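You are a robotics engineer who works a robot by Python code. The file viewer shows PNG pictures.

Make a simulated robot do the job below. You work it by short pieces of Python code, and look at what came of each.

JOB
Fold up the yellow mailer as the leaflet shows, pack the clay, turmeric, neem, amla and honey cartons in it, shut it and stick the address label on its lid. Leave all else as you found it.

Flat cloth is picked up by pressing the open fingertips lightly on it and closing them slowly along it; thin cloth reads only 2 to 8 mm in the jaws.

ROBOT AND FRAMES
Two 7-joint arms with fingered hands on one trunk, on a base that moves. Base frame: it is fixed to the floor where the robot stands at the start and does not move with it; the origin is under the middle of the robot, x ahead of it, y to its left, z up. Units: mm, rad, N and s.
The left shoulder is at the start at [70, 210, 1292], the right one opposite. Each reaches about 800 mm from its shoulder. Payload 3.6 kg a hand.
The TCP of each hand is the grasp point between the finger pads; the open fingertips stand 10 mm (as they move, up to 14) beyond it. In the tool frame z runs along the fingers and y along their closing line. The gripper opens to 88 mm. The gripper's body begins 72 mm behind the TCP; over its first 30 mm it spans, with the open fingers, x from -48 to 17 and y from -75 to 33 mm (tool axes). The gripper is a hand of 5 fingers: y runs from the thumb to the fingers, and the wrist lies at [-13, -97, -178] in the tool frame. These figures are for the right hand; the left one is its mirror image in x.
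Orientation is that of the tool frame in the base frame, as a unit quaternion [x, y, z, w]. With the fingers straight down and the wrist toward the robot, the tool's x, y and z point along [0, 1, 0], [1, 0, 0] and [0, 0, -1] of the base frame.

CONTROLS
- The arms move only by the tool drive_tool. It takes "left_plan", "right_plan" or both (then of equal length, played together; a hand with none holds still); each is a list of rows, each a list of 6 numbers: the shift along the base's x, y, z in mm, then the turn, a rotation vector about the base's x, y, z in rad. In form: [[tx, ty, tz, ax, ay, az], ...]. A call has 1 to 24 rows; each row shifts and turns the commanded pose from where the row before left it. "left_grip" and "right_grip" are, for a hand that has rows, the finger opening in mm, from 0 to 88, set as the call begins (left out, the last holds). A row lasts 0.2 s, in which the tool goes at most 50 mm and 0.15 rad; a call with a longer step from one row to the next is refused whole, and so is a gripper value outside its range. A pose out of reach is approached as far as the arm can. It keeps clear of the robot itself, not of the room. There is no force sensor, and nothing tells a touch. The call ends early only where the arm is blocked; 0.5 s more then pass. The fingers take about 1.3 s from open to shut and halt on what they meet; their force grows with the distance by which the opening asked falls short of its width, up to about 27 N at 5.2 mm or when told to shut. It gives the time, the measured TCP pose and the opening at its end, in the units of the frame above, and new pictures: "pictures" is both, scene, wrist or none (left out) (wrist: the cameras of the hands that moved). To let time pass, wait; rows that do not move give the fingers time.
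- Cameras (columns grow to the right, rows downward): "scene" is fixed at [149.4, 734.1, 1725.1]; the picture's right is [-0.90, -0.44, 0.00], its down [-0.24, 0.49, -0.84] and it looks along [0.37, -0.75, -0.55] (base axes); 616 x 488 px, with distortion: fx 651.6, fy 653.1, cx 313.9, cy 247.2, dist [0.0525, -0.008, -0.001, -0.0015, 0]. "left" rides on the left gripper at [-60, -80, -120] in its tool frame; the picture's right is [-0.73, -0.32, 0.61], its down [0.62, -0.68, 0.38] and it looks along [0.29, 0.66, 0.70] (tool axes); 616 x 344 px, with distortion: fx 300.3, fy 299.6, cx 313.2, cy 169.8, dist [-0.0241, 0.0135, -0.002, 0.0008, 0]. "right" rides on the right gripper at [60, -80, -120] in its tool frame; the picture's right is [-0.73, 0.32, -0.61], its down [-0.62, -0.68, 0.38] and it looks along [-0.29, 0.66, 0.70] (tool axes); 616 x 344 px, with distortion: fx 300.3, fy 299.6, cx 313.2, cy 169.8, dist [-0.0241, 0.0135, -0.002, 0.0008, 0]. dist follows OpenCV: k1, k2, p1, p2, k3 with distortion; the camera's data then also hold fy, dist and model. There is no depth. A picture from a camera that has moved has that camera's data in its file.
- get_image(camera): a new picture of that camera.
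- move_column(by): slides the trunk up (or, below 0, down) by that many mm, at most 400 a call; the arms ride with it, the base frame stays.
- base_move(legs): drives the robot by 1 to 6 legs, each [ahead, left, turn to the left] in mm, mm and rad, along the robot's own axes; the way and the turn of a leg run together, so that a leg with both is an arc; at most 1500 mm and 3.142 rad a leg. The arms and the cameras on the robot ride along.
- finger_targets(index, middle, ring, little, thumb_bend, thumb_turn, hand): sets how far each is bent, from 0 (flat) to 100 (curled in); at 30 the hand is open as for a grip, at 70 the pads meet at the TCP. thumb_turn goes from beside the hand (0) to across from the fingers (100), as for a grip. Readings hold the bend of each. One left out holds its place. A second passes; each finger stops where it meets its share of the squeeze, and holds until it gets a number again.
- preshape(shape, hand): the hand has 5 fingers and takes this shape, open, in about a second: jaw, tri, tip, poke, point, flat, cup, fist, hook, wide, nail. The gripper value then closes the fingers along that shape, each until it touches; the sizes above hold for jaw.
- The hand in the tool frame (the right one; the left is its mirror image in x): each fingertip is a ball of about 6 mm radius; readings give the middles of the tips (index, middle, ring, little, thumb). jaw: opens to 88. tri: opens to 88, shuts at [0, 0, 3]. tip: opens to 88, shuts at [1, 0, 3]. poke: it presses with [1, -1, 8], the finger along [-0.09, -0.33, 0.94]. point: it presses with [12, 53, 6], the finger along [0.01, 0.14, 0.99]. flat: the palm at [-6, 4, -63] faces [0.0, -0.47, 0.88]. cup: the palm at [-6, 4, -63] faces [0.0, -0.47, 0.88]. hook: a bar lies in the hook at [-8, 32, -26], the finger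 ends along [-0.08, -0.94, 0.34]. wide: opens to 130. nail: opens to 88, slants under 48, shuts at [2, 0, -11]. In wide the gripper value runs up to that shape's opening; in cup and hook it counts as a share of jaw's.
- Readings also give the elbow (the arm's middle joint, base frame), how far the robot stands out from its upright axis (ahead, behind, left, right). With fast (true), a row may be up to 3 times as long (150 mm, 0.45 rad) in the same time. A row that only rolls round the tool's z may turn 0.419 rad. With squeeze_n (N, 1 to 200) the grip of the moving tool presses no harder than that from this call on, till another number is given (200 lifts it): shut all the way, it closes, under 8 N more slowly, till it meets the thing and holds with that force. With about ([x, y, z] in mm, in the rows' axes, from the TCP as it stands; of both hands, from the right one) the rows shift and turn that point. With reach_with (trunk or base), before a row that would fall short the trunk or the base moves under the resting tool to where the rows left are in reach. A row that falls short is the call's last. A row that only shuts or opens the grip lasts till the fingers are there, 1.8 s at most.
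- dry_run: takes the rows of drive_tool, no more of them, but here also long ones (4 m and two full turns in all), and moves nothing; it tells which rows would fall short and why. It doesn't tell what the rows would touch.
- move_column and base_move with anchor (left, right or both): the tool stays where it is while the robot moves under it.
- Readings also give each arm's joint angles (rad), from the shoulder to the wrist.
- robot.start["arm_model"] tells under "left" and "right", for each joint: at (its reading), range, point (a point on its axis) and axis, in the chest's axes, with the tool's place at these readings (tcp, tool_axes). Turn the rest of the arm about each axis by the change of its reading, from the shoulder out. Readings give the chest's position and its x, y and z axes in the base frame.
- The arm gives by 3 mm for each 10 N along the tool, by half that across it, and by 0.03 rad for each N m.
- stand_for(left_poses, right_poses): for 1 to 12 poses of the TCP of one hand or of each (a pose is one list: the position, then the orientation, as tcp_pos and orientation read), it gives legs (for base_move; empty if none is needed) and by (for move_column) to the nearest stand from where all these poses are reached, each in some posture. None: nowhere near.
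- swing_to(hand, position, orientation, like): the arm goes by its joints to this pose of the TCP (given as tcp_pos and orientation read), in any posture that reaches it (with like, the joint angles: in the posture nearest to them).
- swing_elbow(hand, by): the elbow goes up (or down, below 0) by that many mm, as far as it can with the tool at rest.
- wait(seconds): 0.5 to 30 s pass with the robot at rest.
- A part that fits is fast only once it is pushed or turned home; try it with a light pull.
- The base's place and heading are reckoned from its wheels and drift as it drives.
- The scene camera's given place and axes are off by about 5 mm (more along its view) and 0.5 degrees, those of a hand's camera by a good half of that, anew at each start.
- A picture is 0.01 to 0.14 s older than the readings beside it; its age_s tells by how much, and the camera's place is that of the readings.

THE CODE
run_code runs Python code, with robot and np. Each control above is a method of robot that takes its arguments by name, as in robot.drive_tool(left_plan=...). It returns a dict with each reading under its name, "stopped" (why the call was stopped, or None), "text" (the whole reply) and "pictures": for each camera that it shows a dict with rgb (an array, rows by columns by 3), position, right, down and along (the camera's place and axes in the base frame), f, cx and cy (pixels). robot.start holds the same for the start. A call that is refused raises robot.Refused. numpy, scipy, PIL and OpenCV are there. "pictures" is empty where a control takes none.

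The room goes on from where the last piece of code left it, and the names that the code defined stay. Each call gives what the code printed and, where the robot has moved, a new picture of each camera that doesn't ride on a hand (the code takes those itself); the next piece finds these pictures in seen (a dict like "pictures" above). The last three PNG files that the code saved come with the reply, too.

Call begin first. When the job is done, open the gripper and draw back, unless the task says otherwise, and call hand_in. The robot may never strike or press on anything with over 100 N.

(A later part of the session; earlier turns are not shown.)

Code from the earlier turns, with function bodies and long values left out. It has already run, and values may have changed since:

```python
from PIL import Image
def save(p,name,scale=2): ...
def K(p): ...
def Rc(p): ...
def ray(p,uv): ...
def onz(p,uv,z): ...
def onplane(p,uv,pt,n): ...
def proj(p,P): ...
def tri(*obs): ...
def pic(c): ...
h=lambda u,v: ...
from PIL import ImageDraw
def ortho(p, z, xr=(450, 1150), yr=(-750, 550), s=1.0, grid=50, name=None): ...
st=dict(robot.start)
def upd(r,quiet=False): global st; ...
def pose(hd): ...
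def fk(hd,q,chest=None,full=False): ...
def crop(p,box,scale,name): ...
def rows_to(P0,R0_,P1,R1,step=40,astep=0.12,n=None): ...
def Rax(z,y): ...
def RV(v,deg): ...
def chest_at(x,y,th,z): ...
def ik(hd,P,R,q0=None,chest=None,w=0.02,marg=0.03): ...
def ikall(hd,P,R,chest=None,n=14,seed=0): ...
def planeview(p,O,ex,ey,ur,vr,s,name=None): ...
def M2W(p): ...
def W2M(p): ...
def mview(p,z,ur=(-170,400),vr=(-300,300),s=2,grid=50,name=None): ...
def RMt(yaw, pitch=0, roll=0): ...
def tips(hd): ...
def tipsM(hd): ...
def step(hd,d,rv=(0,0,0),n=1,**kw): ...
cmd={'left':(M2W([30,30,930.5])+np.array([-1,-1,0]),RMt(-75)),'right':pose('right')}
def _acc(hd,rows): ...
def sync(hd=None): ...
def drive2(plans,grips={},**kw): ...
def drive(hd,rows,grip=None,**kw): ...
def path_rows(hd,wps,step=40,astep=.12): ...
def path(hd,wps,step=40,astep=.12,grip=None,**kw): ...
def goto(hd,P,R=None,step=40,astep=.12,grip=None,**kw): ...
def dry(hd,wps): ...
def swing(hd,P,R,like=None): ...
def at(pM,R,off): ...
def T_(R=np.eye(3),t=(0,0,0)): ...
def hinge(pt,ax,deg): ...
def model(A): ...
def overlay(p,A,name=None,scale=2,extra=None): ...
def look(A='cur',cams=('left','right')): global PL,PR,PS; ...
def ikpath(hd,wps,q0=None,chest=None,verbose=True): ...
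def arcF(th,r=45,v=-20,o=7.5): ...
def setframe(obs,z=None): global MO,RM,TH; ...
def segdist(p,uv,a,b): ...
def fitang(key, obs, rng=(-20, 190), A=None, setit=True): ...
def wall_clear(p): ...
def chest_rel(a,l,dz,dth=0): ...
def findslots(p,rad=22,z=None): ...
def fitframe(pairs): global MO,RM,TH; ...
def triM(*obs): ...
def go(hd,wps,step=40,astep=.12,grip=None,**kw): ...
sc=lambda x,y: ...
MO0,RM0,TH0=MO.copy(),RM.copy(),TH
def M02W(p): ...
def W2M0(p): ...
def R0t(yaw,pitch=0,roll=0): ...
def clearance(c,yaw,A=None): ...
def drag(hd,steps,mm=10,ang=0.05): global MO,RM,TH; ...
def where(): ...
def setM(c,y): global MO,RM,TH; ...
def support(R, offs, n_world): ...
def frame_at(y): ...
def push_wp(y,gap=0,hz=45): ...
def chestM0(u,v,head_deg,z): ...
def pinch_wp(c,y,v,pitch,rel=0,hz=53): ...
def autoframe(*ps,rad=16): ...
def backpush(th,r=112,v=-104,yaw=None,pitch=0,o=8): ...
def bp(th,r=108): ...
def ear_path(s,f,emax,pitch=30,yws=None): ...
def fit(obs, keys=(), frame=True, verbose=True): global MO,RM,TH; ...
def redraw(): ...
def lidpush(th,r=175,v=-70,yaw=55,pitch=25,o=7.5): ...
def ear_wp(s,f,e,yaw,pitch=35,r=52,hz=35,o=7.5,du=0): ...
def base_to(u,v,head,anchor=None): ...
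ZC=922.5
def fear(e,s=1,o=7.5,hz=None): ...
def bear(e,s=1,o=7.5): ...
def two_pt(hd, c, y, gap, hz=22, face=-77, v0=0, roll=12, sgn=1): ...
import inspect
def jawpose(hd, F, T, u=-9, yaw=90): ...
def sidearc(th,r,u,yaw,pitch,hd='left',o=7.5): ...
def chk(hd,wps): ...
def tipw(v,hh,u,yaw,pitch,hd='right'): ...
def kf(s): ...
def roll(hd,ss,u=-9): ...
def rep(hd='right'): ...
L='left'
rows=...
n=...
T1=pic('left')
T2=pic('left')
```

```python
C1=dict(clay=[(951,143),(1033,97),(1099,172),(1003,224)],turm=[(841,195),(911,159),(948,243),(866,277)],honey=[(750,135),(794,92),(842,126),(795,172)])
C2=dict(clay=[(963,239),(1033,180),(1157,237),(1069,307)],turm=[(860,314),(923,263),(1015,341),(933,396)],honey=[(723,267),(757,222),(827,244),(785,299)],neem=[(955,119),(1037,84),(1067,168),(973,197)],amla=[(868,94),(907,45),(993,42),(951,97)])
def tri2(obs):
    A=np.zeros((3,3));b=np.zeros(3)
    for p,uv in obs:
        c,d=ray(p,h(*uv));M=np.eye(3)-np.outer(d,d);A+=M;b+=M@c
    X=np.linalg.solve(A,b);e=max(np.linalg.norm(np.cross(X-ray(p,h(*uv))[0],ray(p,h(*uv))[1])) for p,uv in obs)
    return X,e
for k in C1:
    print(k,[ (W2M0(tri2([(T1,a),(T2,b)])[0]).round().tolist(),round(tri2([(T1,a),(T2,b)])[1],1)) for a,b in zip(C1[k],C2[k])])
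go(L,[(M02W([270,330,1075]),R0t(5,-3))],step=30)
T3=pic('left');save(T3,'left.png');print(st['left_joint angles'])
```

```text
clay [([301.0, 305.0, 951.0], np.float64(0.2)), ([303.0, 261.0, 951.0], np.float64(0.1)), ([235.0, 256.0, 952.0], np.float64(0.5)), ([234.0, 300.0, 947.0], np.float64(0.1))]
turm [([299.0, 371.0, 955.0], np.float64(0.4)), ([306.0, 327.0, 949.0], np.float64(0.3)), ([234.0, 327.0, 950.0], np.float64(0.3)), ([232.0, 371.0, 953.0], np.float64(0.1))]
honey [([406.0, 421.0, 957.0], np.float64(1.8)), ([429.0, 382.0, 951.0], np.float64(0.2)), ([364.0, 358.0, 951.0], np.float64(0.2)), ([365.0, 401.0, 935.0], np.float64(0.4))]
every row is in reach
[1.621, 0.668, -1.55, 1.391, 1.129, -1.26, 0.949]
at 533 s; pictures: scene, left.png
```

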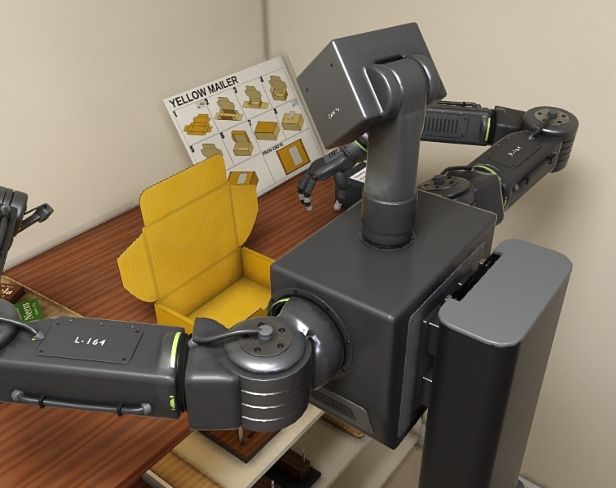

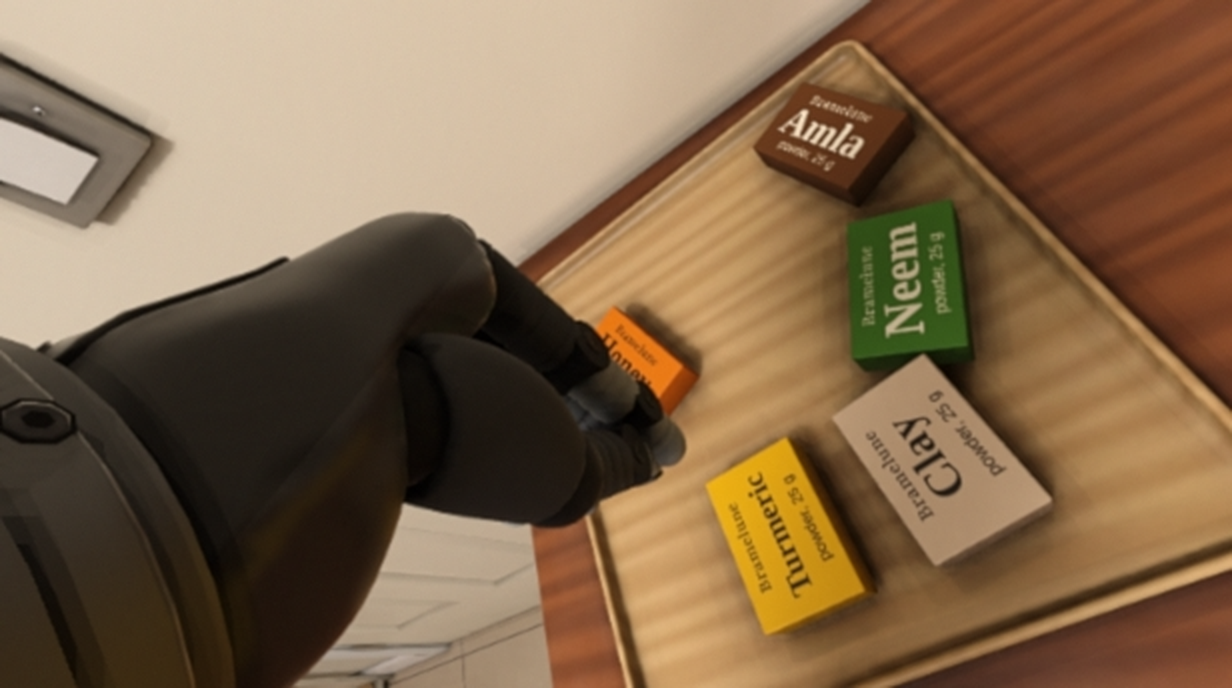

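```python
C3=dict(clay=[(832,416),(921,353),(1051,502),(936,565)],turm=[(705,484),(786,436),(866,591),(765,634)],neem=[(847,220),(950,199),(969,345),(853,358)],amla=[(754,148),(801,82),(906,113),(845,193)])
for k in C3:
    print(k,[ (W2M0(tri2([(T3,a),(T2,b)])[0]).round().tolist(),round(float(tri2([(T3,a),(T2,b)])[1]),1)) for a,b in zip(C3[k],C2[k])])
print('honey',[ (W2M0(tri2([(T3,a),(T2,b)])[0]).round().tolist(),round(float(tri2([(T3,a),(T2,b)])[1]),1)) for a,b in [((614,307),(757,222)),((682,363),(827,244))]])
print('tray far right',W2M0(tri2([(T3,(852,42)),(T2,(940,18))])[0]).round())
def m0view(p,z,ur=(170,540),vr=(130,500),s=3,name='c1.png'):
    im=planeview(p,M02W([0,0,z]),-RM0[:,1],RM0[:,0],(-vr[1],-vr[0]),ur,s)
    d=ImageDraw.Draw(im,'RGBA');W,H=im.size
    for x in range(int(np.ceil(ur[0]/50))*50,int(ur[1])+1,50):
        v=(ur[1]-x)*s; d.line([(0,v),(W,v)],fill=(0,255,255,70)); d.text((2,v),str(x),fill=(0,0,255,255))
    for y in range(int(np.ceil(vr[0]/50))*50,int(vr[1])+1,50):
        u=(vr[1]-y)*s; d.line([(u,0),(u,H)],fill=(0,255,255,70)); d.text((u+2,2),str(y),fill=(0,0,255,255))
    if name:im.save(name)
    return im
m0view(T3,949,name='c1.png');m0view(T2,949,name='c2.png');
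```

```text
clay [([304.0, 304.0, 947.0], 0.3), ([307.0, 260.0, 947.0], 0.7), ([237.0, 255.0, 948.0], 0.6), ([236.0, 299.0, 945.0], 0.5)]
turm [([307.0, 371.0, 945.0], 0.7), ([308.0, 327.0, 946.0], 0.3), ([237.0, 326.0, 945.0], 0.9), ([238.0, 372.0, 945.0], 1.4)]
neem [([385.0, 250.0, 946.0], 0.4), ([361.0, 213.0, 948.0], 0.0), ([302.0, 244.0, 944.0], 0.2), ([321.0, 284.0, 949.0], 0.2)]
amla [([460.0, 265.0, 950.0], 0.1), ([472.0, 225.0, 953.0], 1.6), ([412.0, 201.0, 951.0], 0.2), ([391.0, 244.0, 956.0], 0.0)]
honey [([432.0, 382.0, 949.0], 0.7), ([372.0, 357.0, 945.0], 0.7)]
tray far right [487. 190. 939.]
at 533 s; pictures: c1.png, c2.png
```

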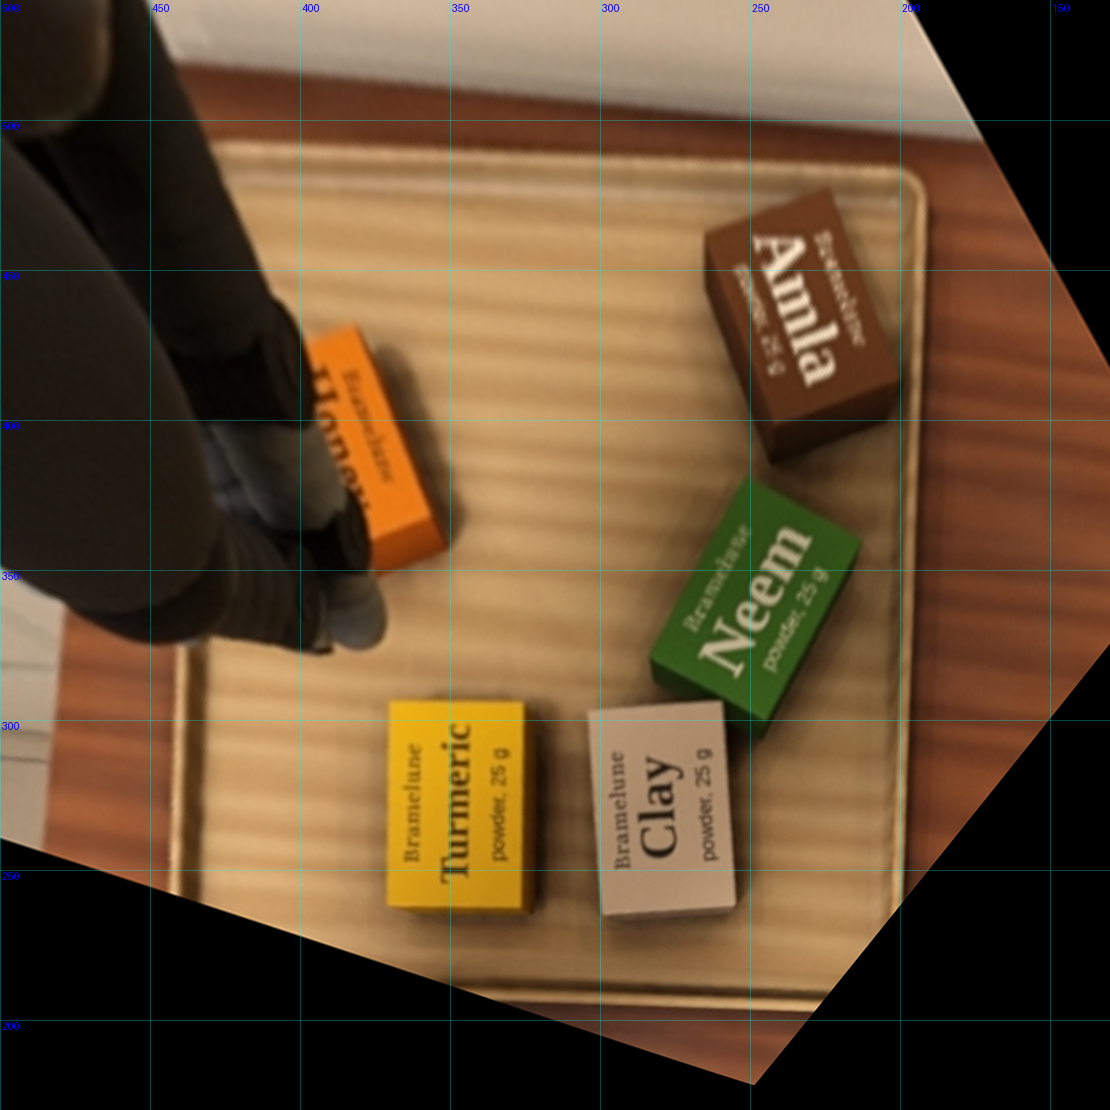

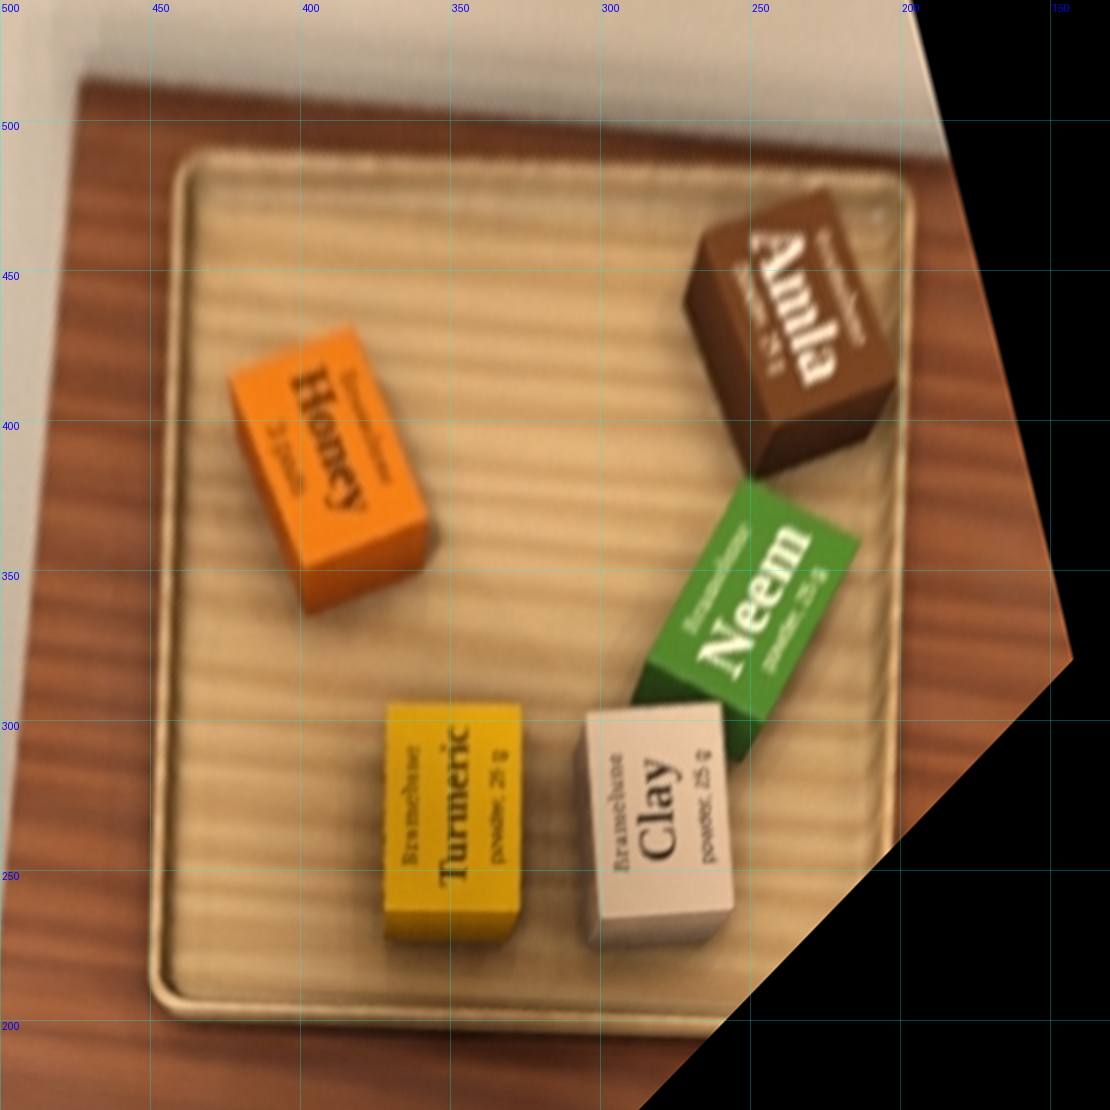

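```python
CART=dict(clay=((270.5,280),4),turm=((272,349),0),neem=((341,248),-28.5),amla=((438,233),20),honey=((392,390),21.5))
ZT=948;ZF=925
def pickpose(k,mode,roll,dz=0,xo=7,side=0):
    c,a=CART[k];yaw=a-90 if mode=='w' else a
    R=R0t(yaw,0,roll);R_=R0t(yaw)
    return (M02W([*c,ZF+13+dz])-R_[:,0]*xo+R_[:,1]*side,R)
def placepose(u,v,roll,dz=0,xo=7,yaw=-90):
    return (M2W([u,v,ZC+1.5+13+dz])-RMt(yaw)[:,0]*xo,RMt(yaw,0,roll))
picks=[pickpose('clay','w',12),pickpose('turm','w',12),pickpose('neem','l',4),pickpose('amla','w',27,xo=2),pickpose('honey','l',4)]
trans=[(M02W([130,300,1015]),R0t(-70,0,8)),(M02W([45,260,1020]),R0t(-85,0,8))]
places=[placepose(30,-55,12,dz=85),placepose(30,-55,12),placepose(30,54,22),placepose(-38,-45,4),placepose(-38,42,4,dz=85)]
def chk2(hd,wps,ch):
    q=np.array(st[hd+'_joint angles'])
    for P,R in wps:
        q,e1,e2=ik(hd,P,R,q,ch,w=0.01);pts=fk(hd,q,ch,True)[2]
        print(q.round(2),round(e1,1),round(e2,3),'elb0',W2M0(pts[3]).round(),'wr0',W2M0(pts[5]).round(),'d',round(np.linalg.norm(pts[5]-pts[1])))
print(st['chest position'])
for stand in[(-350,150,-4.2,1120),(-370,170,-20,1120)]:
    print(stand);chk2('left',picks+trans+places,chestM0(*stand))
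```

```text
[315.3, 94.3, 1225.9]
(-350, 150, -4.2, 1120)
[ 1.31  0.74 -1.17  1.37  1.72 -1.19 -0.96] 0.0 0.0 elb0 [ -14.  526. 1069.] wr0 [ 232.  375. 1115.] d 500
[ 1.3   0.83 -1.12  1.28  1.82 -1.3  -1.21] 0.0 0.0 elb0 [ -30.  548. 1070.] wr0 [ 240.  446. 1115.] d 515
[ 1.34  0.49 -1.17  1.22  1.06 -1.16  0.23] 0.0 0.0 elb0 [  19.  458. 1067.] wr0 [ 253.  288. 1116.] d 524
[ 1.49  0.06 -1.08  0.2   1.51 -0.9  -1.34] 4.0 0.017 elb0 [  40.  328. 1110.] wr0 [ 331.  300. 1101.] d 601
[ 1.57  0.09 -1.45  0.06  1.1  -1.1   0.49] 15.0 0.071 elb0 [  40.  332. 1123.] wr0 [ 332.  347. 1122.] d 600
[ 1.49  1.12 -1.23  2.05  1.69 -1.17 -0.26] 0.0 0.0 elb0 [ -89.  609. 1117.] wr0 [  85.  387. 1193.] d 361
[ 1.5   1.13 -1.2   2.28  1.79 -1.17 -0.29] 0.0 0.0 elb0 [ -93.  612. 1119.] wr0 [  24.  356. 1198.] d 302
[ 1.63  0.19 -1.38  1.83  1.45 -1.12  0.03] 0.0 0.0 elb0 [  40.  365. 1144.] wr0 [  24.   78. 1199.] d 411
[ 1.48  0.21 -1.51  1.86  1.26 -1.01  0.06] 0.0 0.0 elb0 [  40.  370. 1096.] wr0 [  24.   78. 1114.] d 403
[ 1.47  0.58 -1.52  2.22  1.1  -0.99  0.03] 0.0 0.0 elb0 [  14.  481. 1095.] wr0 [   3.  189. 1107.] d 319
[ 1.46  0.23 -1.49  2.04  1.29 -1.06  0.23] 0.0 0.0 elb0 [  39.  377. 1088.] wr0 [ -18.   92. 1115.] d 364
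[ 1.57  0.5  -1.28  2.2   1.6  -1.17  0.12] 0.0 0.0 elb0 [  23.  460. 1127.] wr0 [ -10.  178. 1200.] d 323
(-370, 170, -20, 1120)
[ 1.32  1.15 -1.25  1.56  1.81 -1.08 -0.91] 0.0 0.0 elb0 [  -2.  548. 1091.] wr0 [ 232.  375. 1115.] d 467
[ 1.29  1.25 -1.21  1.46  1.96 -1.17 -1.18] 0.0 0.0 elb0 [ -24.  571. 1095.] wr0 [ 240.  446. 1115.] d 484
[ 1.33  0.9  -1.22  1.43  1.11 -1.13  0.37] 0.0 0.0 elb0 [  39.  485. 1079.] wr0 [ 253.  288. 1116.] d 490
[ 1.35  0.62 -1.09  0.8   1.38 -0.94 -0.97] 0.0 0.0 elb0 [  66.  405. 1076.] wr0 [ 338.  300. 1102.] d 574
[ 1.32  0.86 -1.11  1.12  0.75 -1.38  0.91] 0.0 0.0 elb0 [  43.  475. 1077.] wr0 [ 304.  348. 1116.] d 538
[ 1.3   1.5  -1.03  2.17  1.71 -1.15 -0.23] 0.0 0.0 elb0 [ -83.  615. 1121.] wr0 [  85.  387. 1193.] d 330
[ 1.32  1.5  -0.99  2.41  1.83 -1.15 -0.26] 0.0 0.0 elb0 [ -85.  617. 1124.] wr0 [  24.  356. 1198.] d 270
[ 1.54  0.47 -1.28  1.96  1.35 -1.24  0.14] 0.0 0.0 elb0 [  74.  355. 1118.] wr0 [  24.   78. 1199.] d 381
[ 1.38  0.49 -1.39  2.    1.16 -1.12  0.15] 0.0 0.0 elb0 [  70.  364. 1072.] wr0 [  24.   78. 1114.] d 373
[ 1.34  0.88 -1.38  2.35  1.03 -1.09  0.1 ] 0.0 0.0 elb0 [  42.  478. 1076.] wr0 [   3.  189. 1107.] d 285
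[ 1.35  0.5  -1.37  2.16  1.2  -1.16  0.33] 0.0 0.0 elb0 [  69.  367. 1065.] wr0 [ -18.   92. 1115.] d 334
[ 1.48  0.77 -1.16  2.33  1.54 -1.26  0.24] 0.0 0.0 elb0 [  57.  448. 1109.] wr0 [ -10.  178. 1200.] d 291
at 533 s; pictures: none, as the robot has not moved
```

```python
go('right',[(M2W([-10,-250,1050]),RMt(55,12))])
go(L,[(M02W([250,320,1050]),R0t(-40,0,5))],step=30,grip=60)
r=upd(robot.move_column(by=-90,anchor='both'));sync()
base_to(-366,152,-4.2,anchor='both')
print(W2M(pose('right')[0]).round(),st['right_joint angles'],W2M0(pose('left')[0]).round(),st['left_joint angles'],st['chest position'])
look(cams=('right','scene'));PL=pic('left');save(PL,'left.png')
```

```text
every row is in reach
every row is in reach
stand M0 [-365.  151.] -4.2 wall 259
[ -12. -249. 1050.] [1.333, 1.798, -1.131, 2.101, 2.253, -1.035, -0.726] [ 249.  322. 1051.] [1.703, 0.892, -1.461, 1.58, 1.529, -1.143, 0.063] [344.6, 72.7, 1135.1]
at 543 s; pictures: scene, right.png, scene.png, left.png
```

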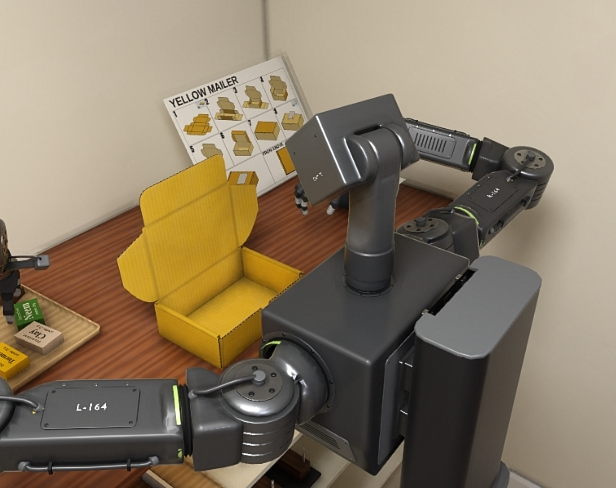

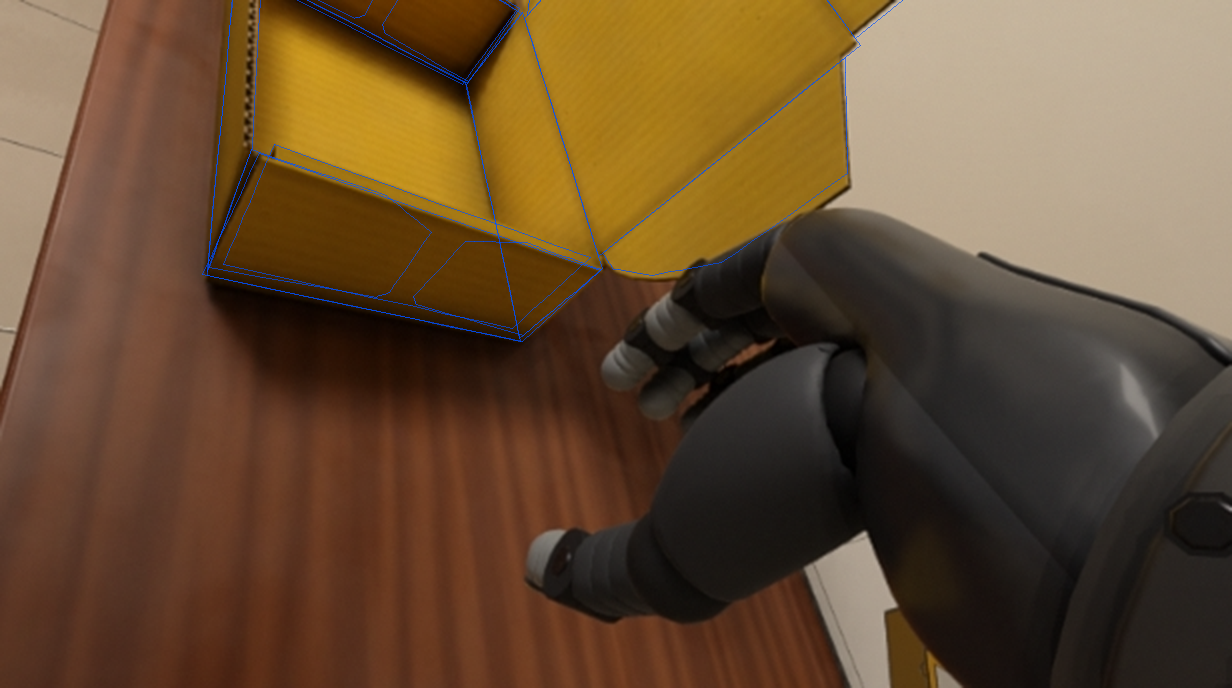

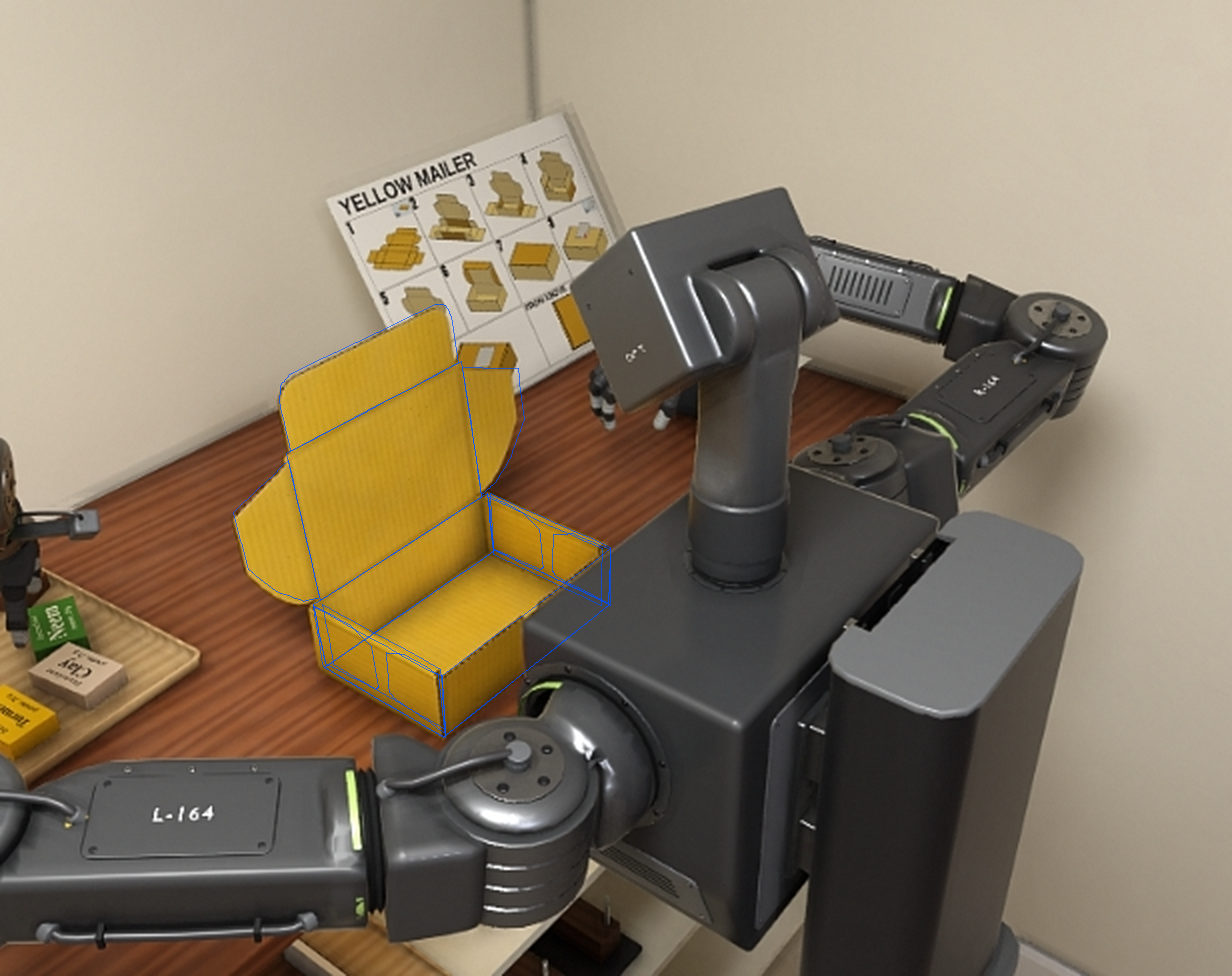

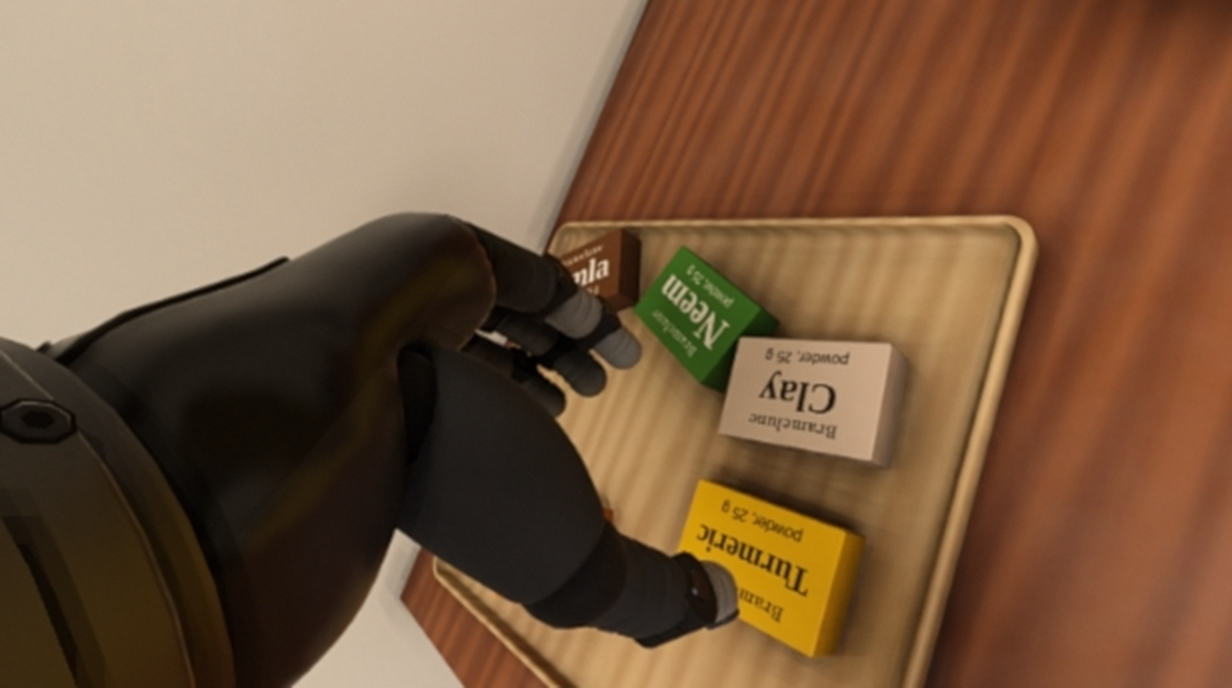

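```python
for a,b,c in zip([(719,433),(739,336),(891,342),(871,462)],C3['clay'],C2['clay']):
    X,e=tri2([(PL,a),(T3,b),(T2,c)]);print(W2M0(X).round(1),round(e,1))
def bottom(p,top,uv):
    zs=np.arange(915,945,.5);e=[np.linalg.norm(proj(p,np.r_[top[:2],z])[0]-np.array(h(*uv))) for z in zs];return zs[np.argmin(e)],round(min(e),1)
print(bottom(PL,onz(PL,h(891,342),948),(908,358)),bottom(PL,onz(PL,h(846,530),948),(863,540)),bottom(T2,onz(T2,h(1157,237),948),(1158,258)))
def cartover(p,name,ks=None,scale=2):
    im=Image.fromarray(p['rgb']).resize((1232,688),Image.LANCZOS);d=ImageDraw.Draw(im,'RGBA')
    for k,(c,a) in CART.items():
        if ks and k not in ks: continue
        Rr=RV([0,0,1],a)[:2,:2];P=[M02W([*(np.array(c)+Rr@np.array(x)),ZT]) for x in[(34.5,22.5),(34.5,-22.5),(-34.5,-22.5),(-34.5,22.5),(34.5,22.5)]]
        uv=(proj(p,P)+.5)*2
        if uv.min()>-3000:d.line([tuple(x) for x in uv],fill=(0,80,255,220))
    im.save(name)
go(L,[pickpose('clay','w',12,dz=45)],step=25,grip=56,squeeze_n=8)
PL=pic('left');cartover(PL,'left.png');print(np.array([W2M0(t) for t in tips(L)]).round(1),st['left_joint angles'])
```

```text
[304.2 304.3 946.5] 0.6
[307.1 259.8 948. ] 1.0
[237.8 255.4 949. ] 1.1
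[235.8 299.7 945. ] 1.2
(np.float64(929.0), np.float64(0.5)) (np.float64(931.5), np.float64(2.7)) (np.float64(931.5), np.float64(1.4))
every row is in reach
[[ 260.4  245.8  976.7]
 [ 273.8  246.6  981.1]
 [ 286.9  246.4  987.1]
 [ 297.7  246.4 1000.2]
 [ 260.   313.4  979.8]] [1.48, 0.731, -1.344, 1.302, 1.859, -1.157, -0.997]
at 545 s; pictures: scene, left.png
```

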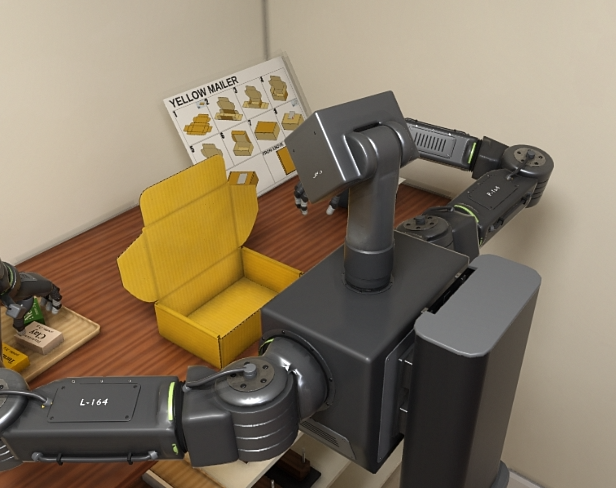

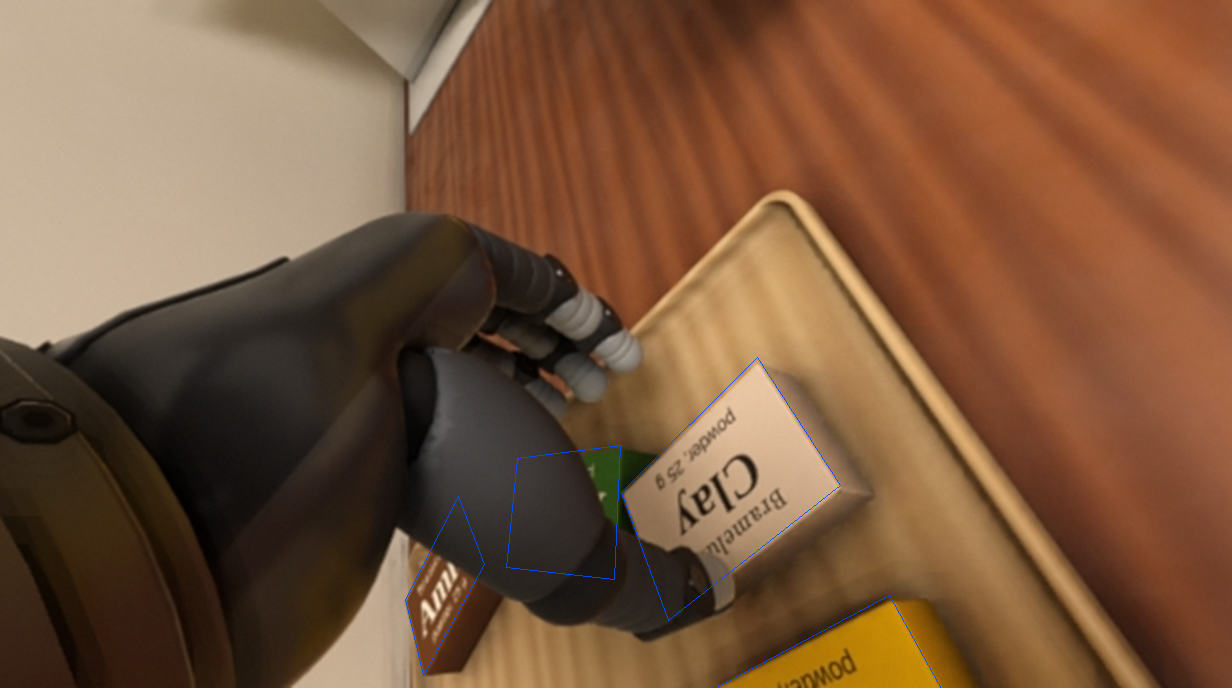

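```python
print(bottom(PL,onz(PL,h(839,487),947.5),(872,494)))
ZF=928.0;ZT=947.5
go(L,[pickpose('clay','w',6,dz=25),pickpose('clay','w',6,dz=-0.3)],step=8)
print(np.array([W2M0(t) for t in tips(L)]).round(1))
step(L,[0,0,0],n=4,grip=36,squeeze_n=8);print(st['left_grip_width'],np.array([W2M0(t) for t in tips(L)]).round(1))
step(L,[0,0,40],n=5);print(st['left_grip_width'])
PL=pic('left');cartover(PL,'left.png')
```

```text
(np.float64(930.5), np.float64(0.6))
every row is in reach
[[260.8 245.3 934.6]
 [274.5 246.1 937.6]
 [288.1 245.9 942.2]
 [300.3 245.9 954.1]
 [260.7 312.9 937.3]]
40.0 [[260.4 254.3 936. ]
 [274.2 254.  937.5]
 [288.1 255.6 941.5]
 [299.1 260.  953.7]
 [262.4 308.5 937.8]]
40.0
at 550 s; pictures: scene, left.png
```

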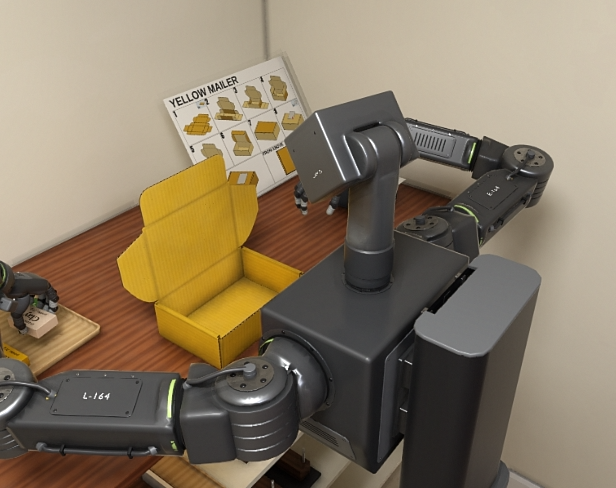

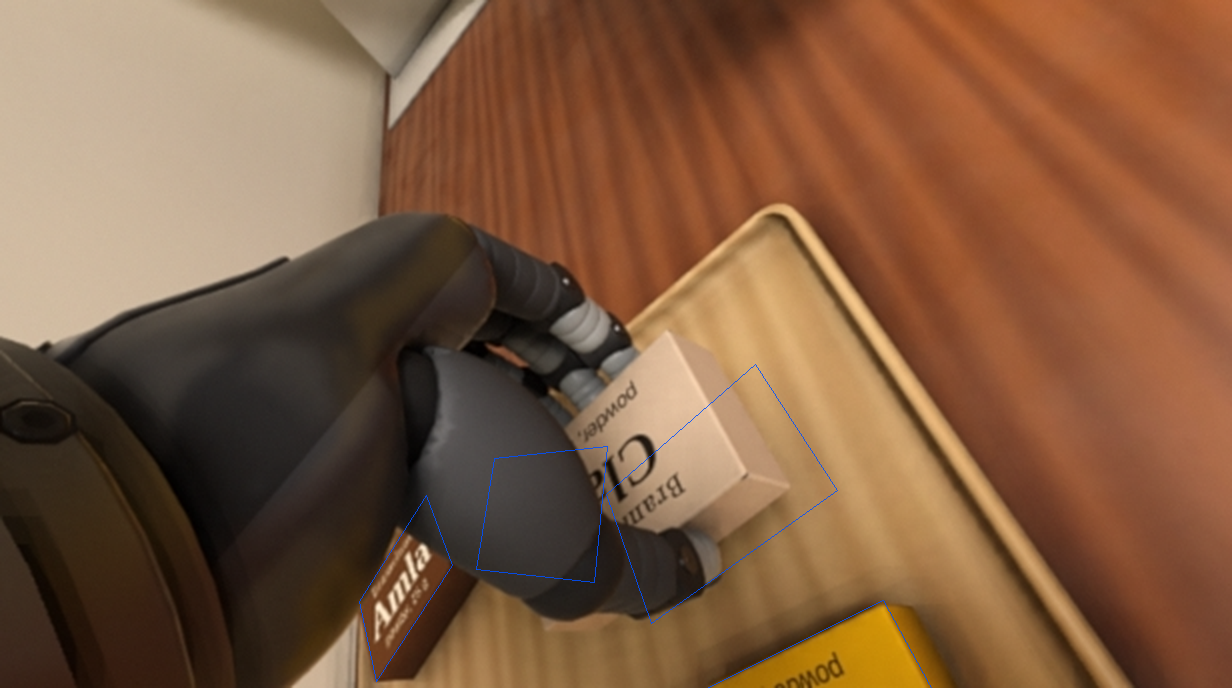

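```python
def carry(roll,u,v,yaw0=None):
    w=[(M02W([150,315,1015]),R0t(-75 if yaw0 is None else yaw0,0,roll)),(M02W([55,265,1020]),R0t(-88,0,roll)),(M2W([0,110,1020]),RMt(-90,0,roll)),placepose(u,v,roll,dz=80)]
    go(L,w,step=30,astep=.1)
carry(6,28,-55)
print(st['left_grip_width'],st['left_joint angles'],W2M(st['left_elbow']).round())
look(cams=('left','right','scene'))
```

```text
every row is in reach
40.0 [1.635, 0.202, -1.456, 1.749, 1.578, -1.037, -0.045] [ -25.  333. 1161.]
at 554 s; pictures: scene, left.png, right.png, scene.png
```

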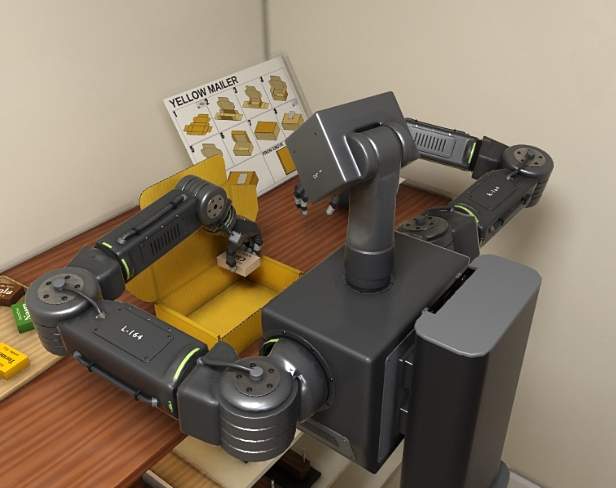

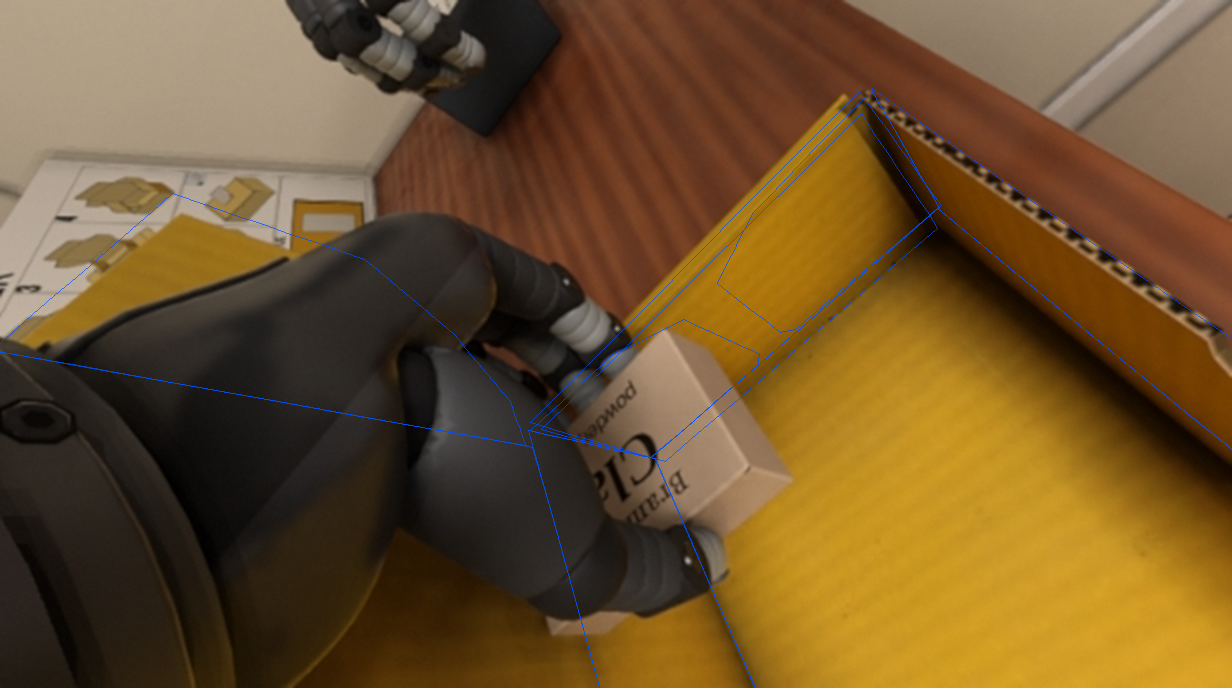

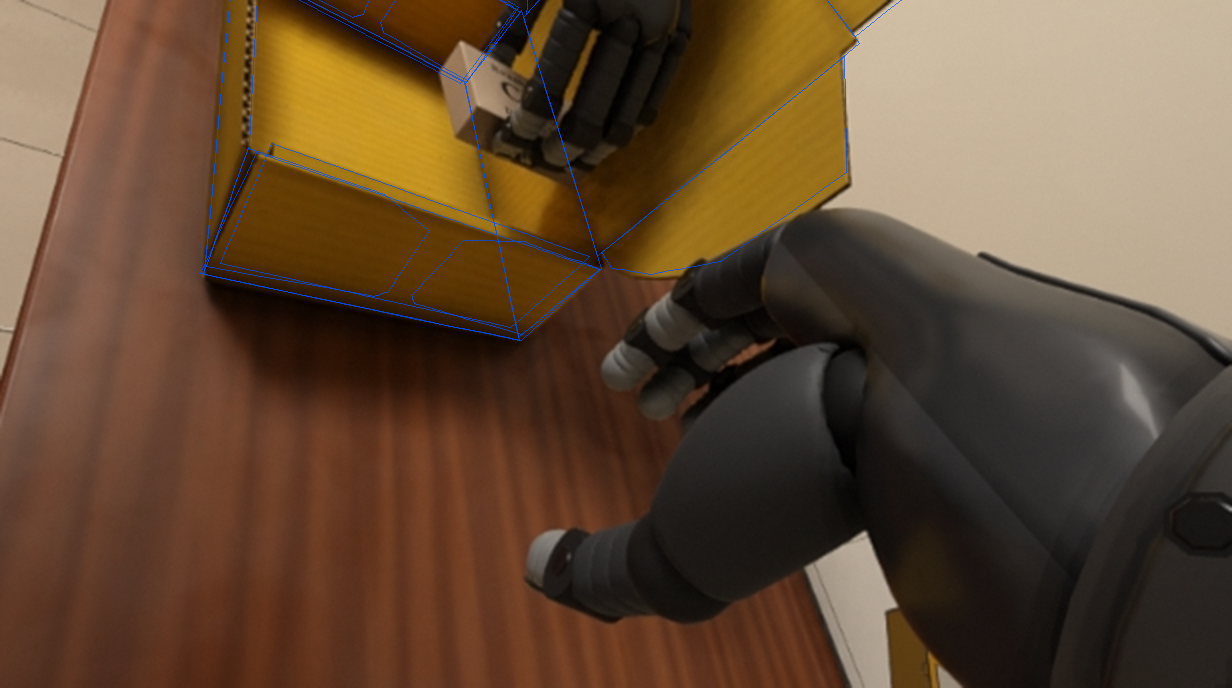

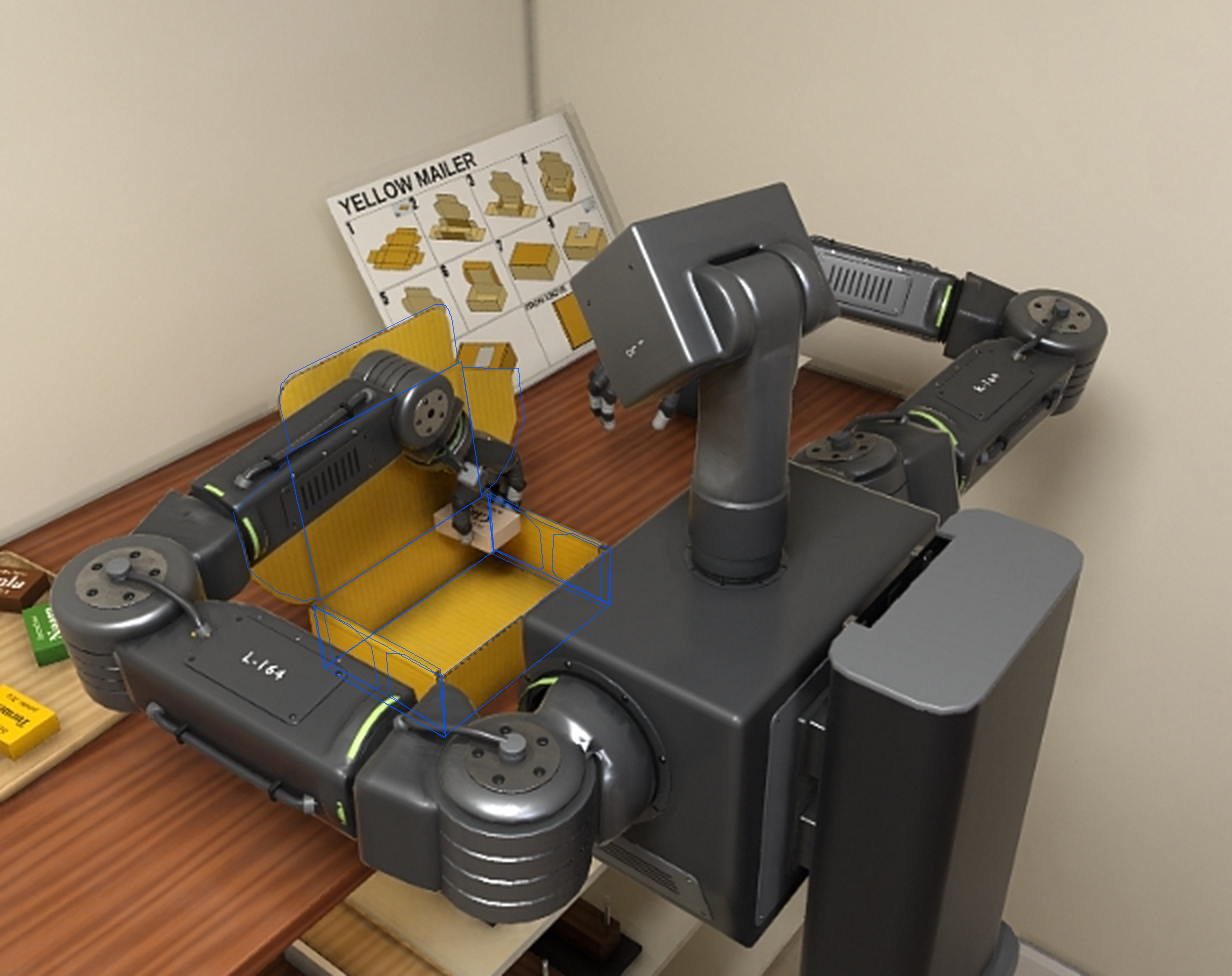

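```python
go(L,[placepose(28,-55,6,dz=15)],step=18)
go(L,[placepose(28,-57,6,dz=0)],step=5)
print(W2M(pose(L)[0]).round(1),W2M(cmd[L][0]).round(1))
step(L,[0,0,0],n=3,grip=52)
go(L,[placepose(28,-56,6,dz=25),placepose(20,-45,6,dz=85)],step=15)
look(cams=('left','scene'))
```

```text
every row is in reach
every row is in reach
[ 21.  -56.9 937.7] [ 21. -57. 937.]
every row is in reach
at 561 s; pictures: scene, left.png, scene.png
```

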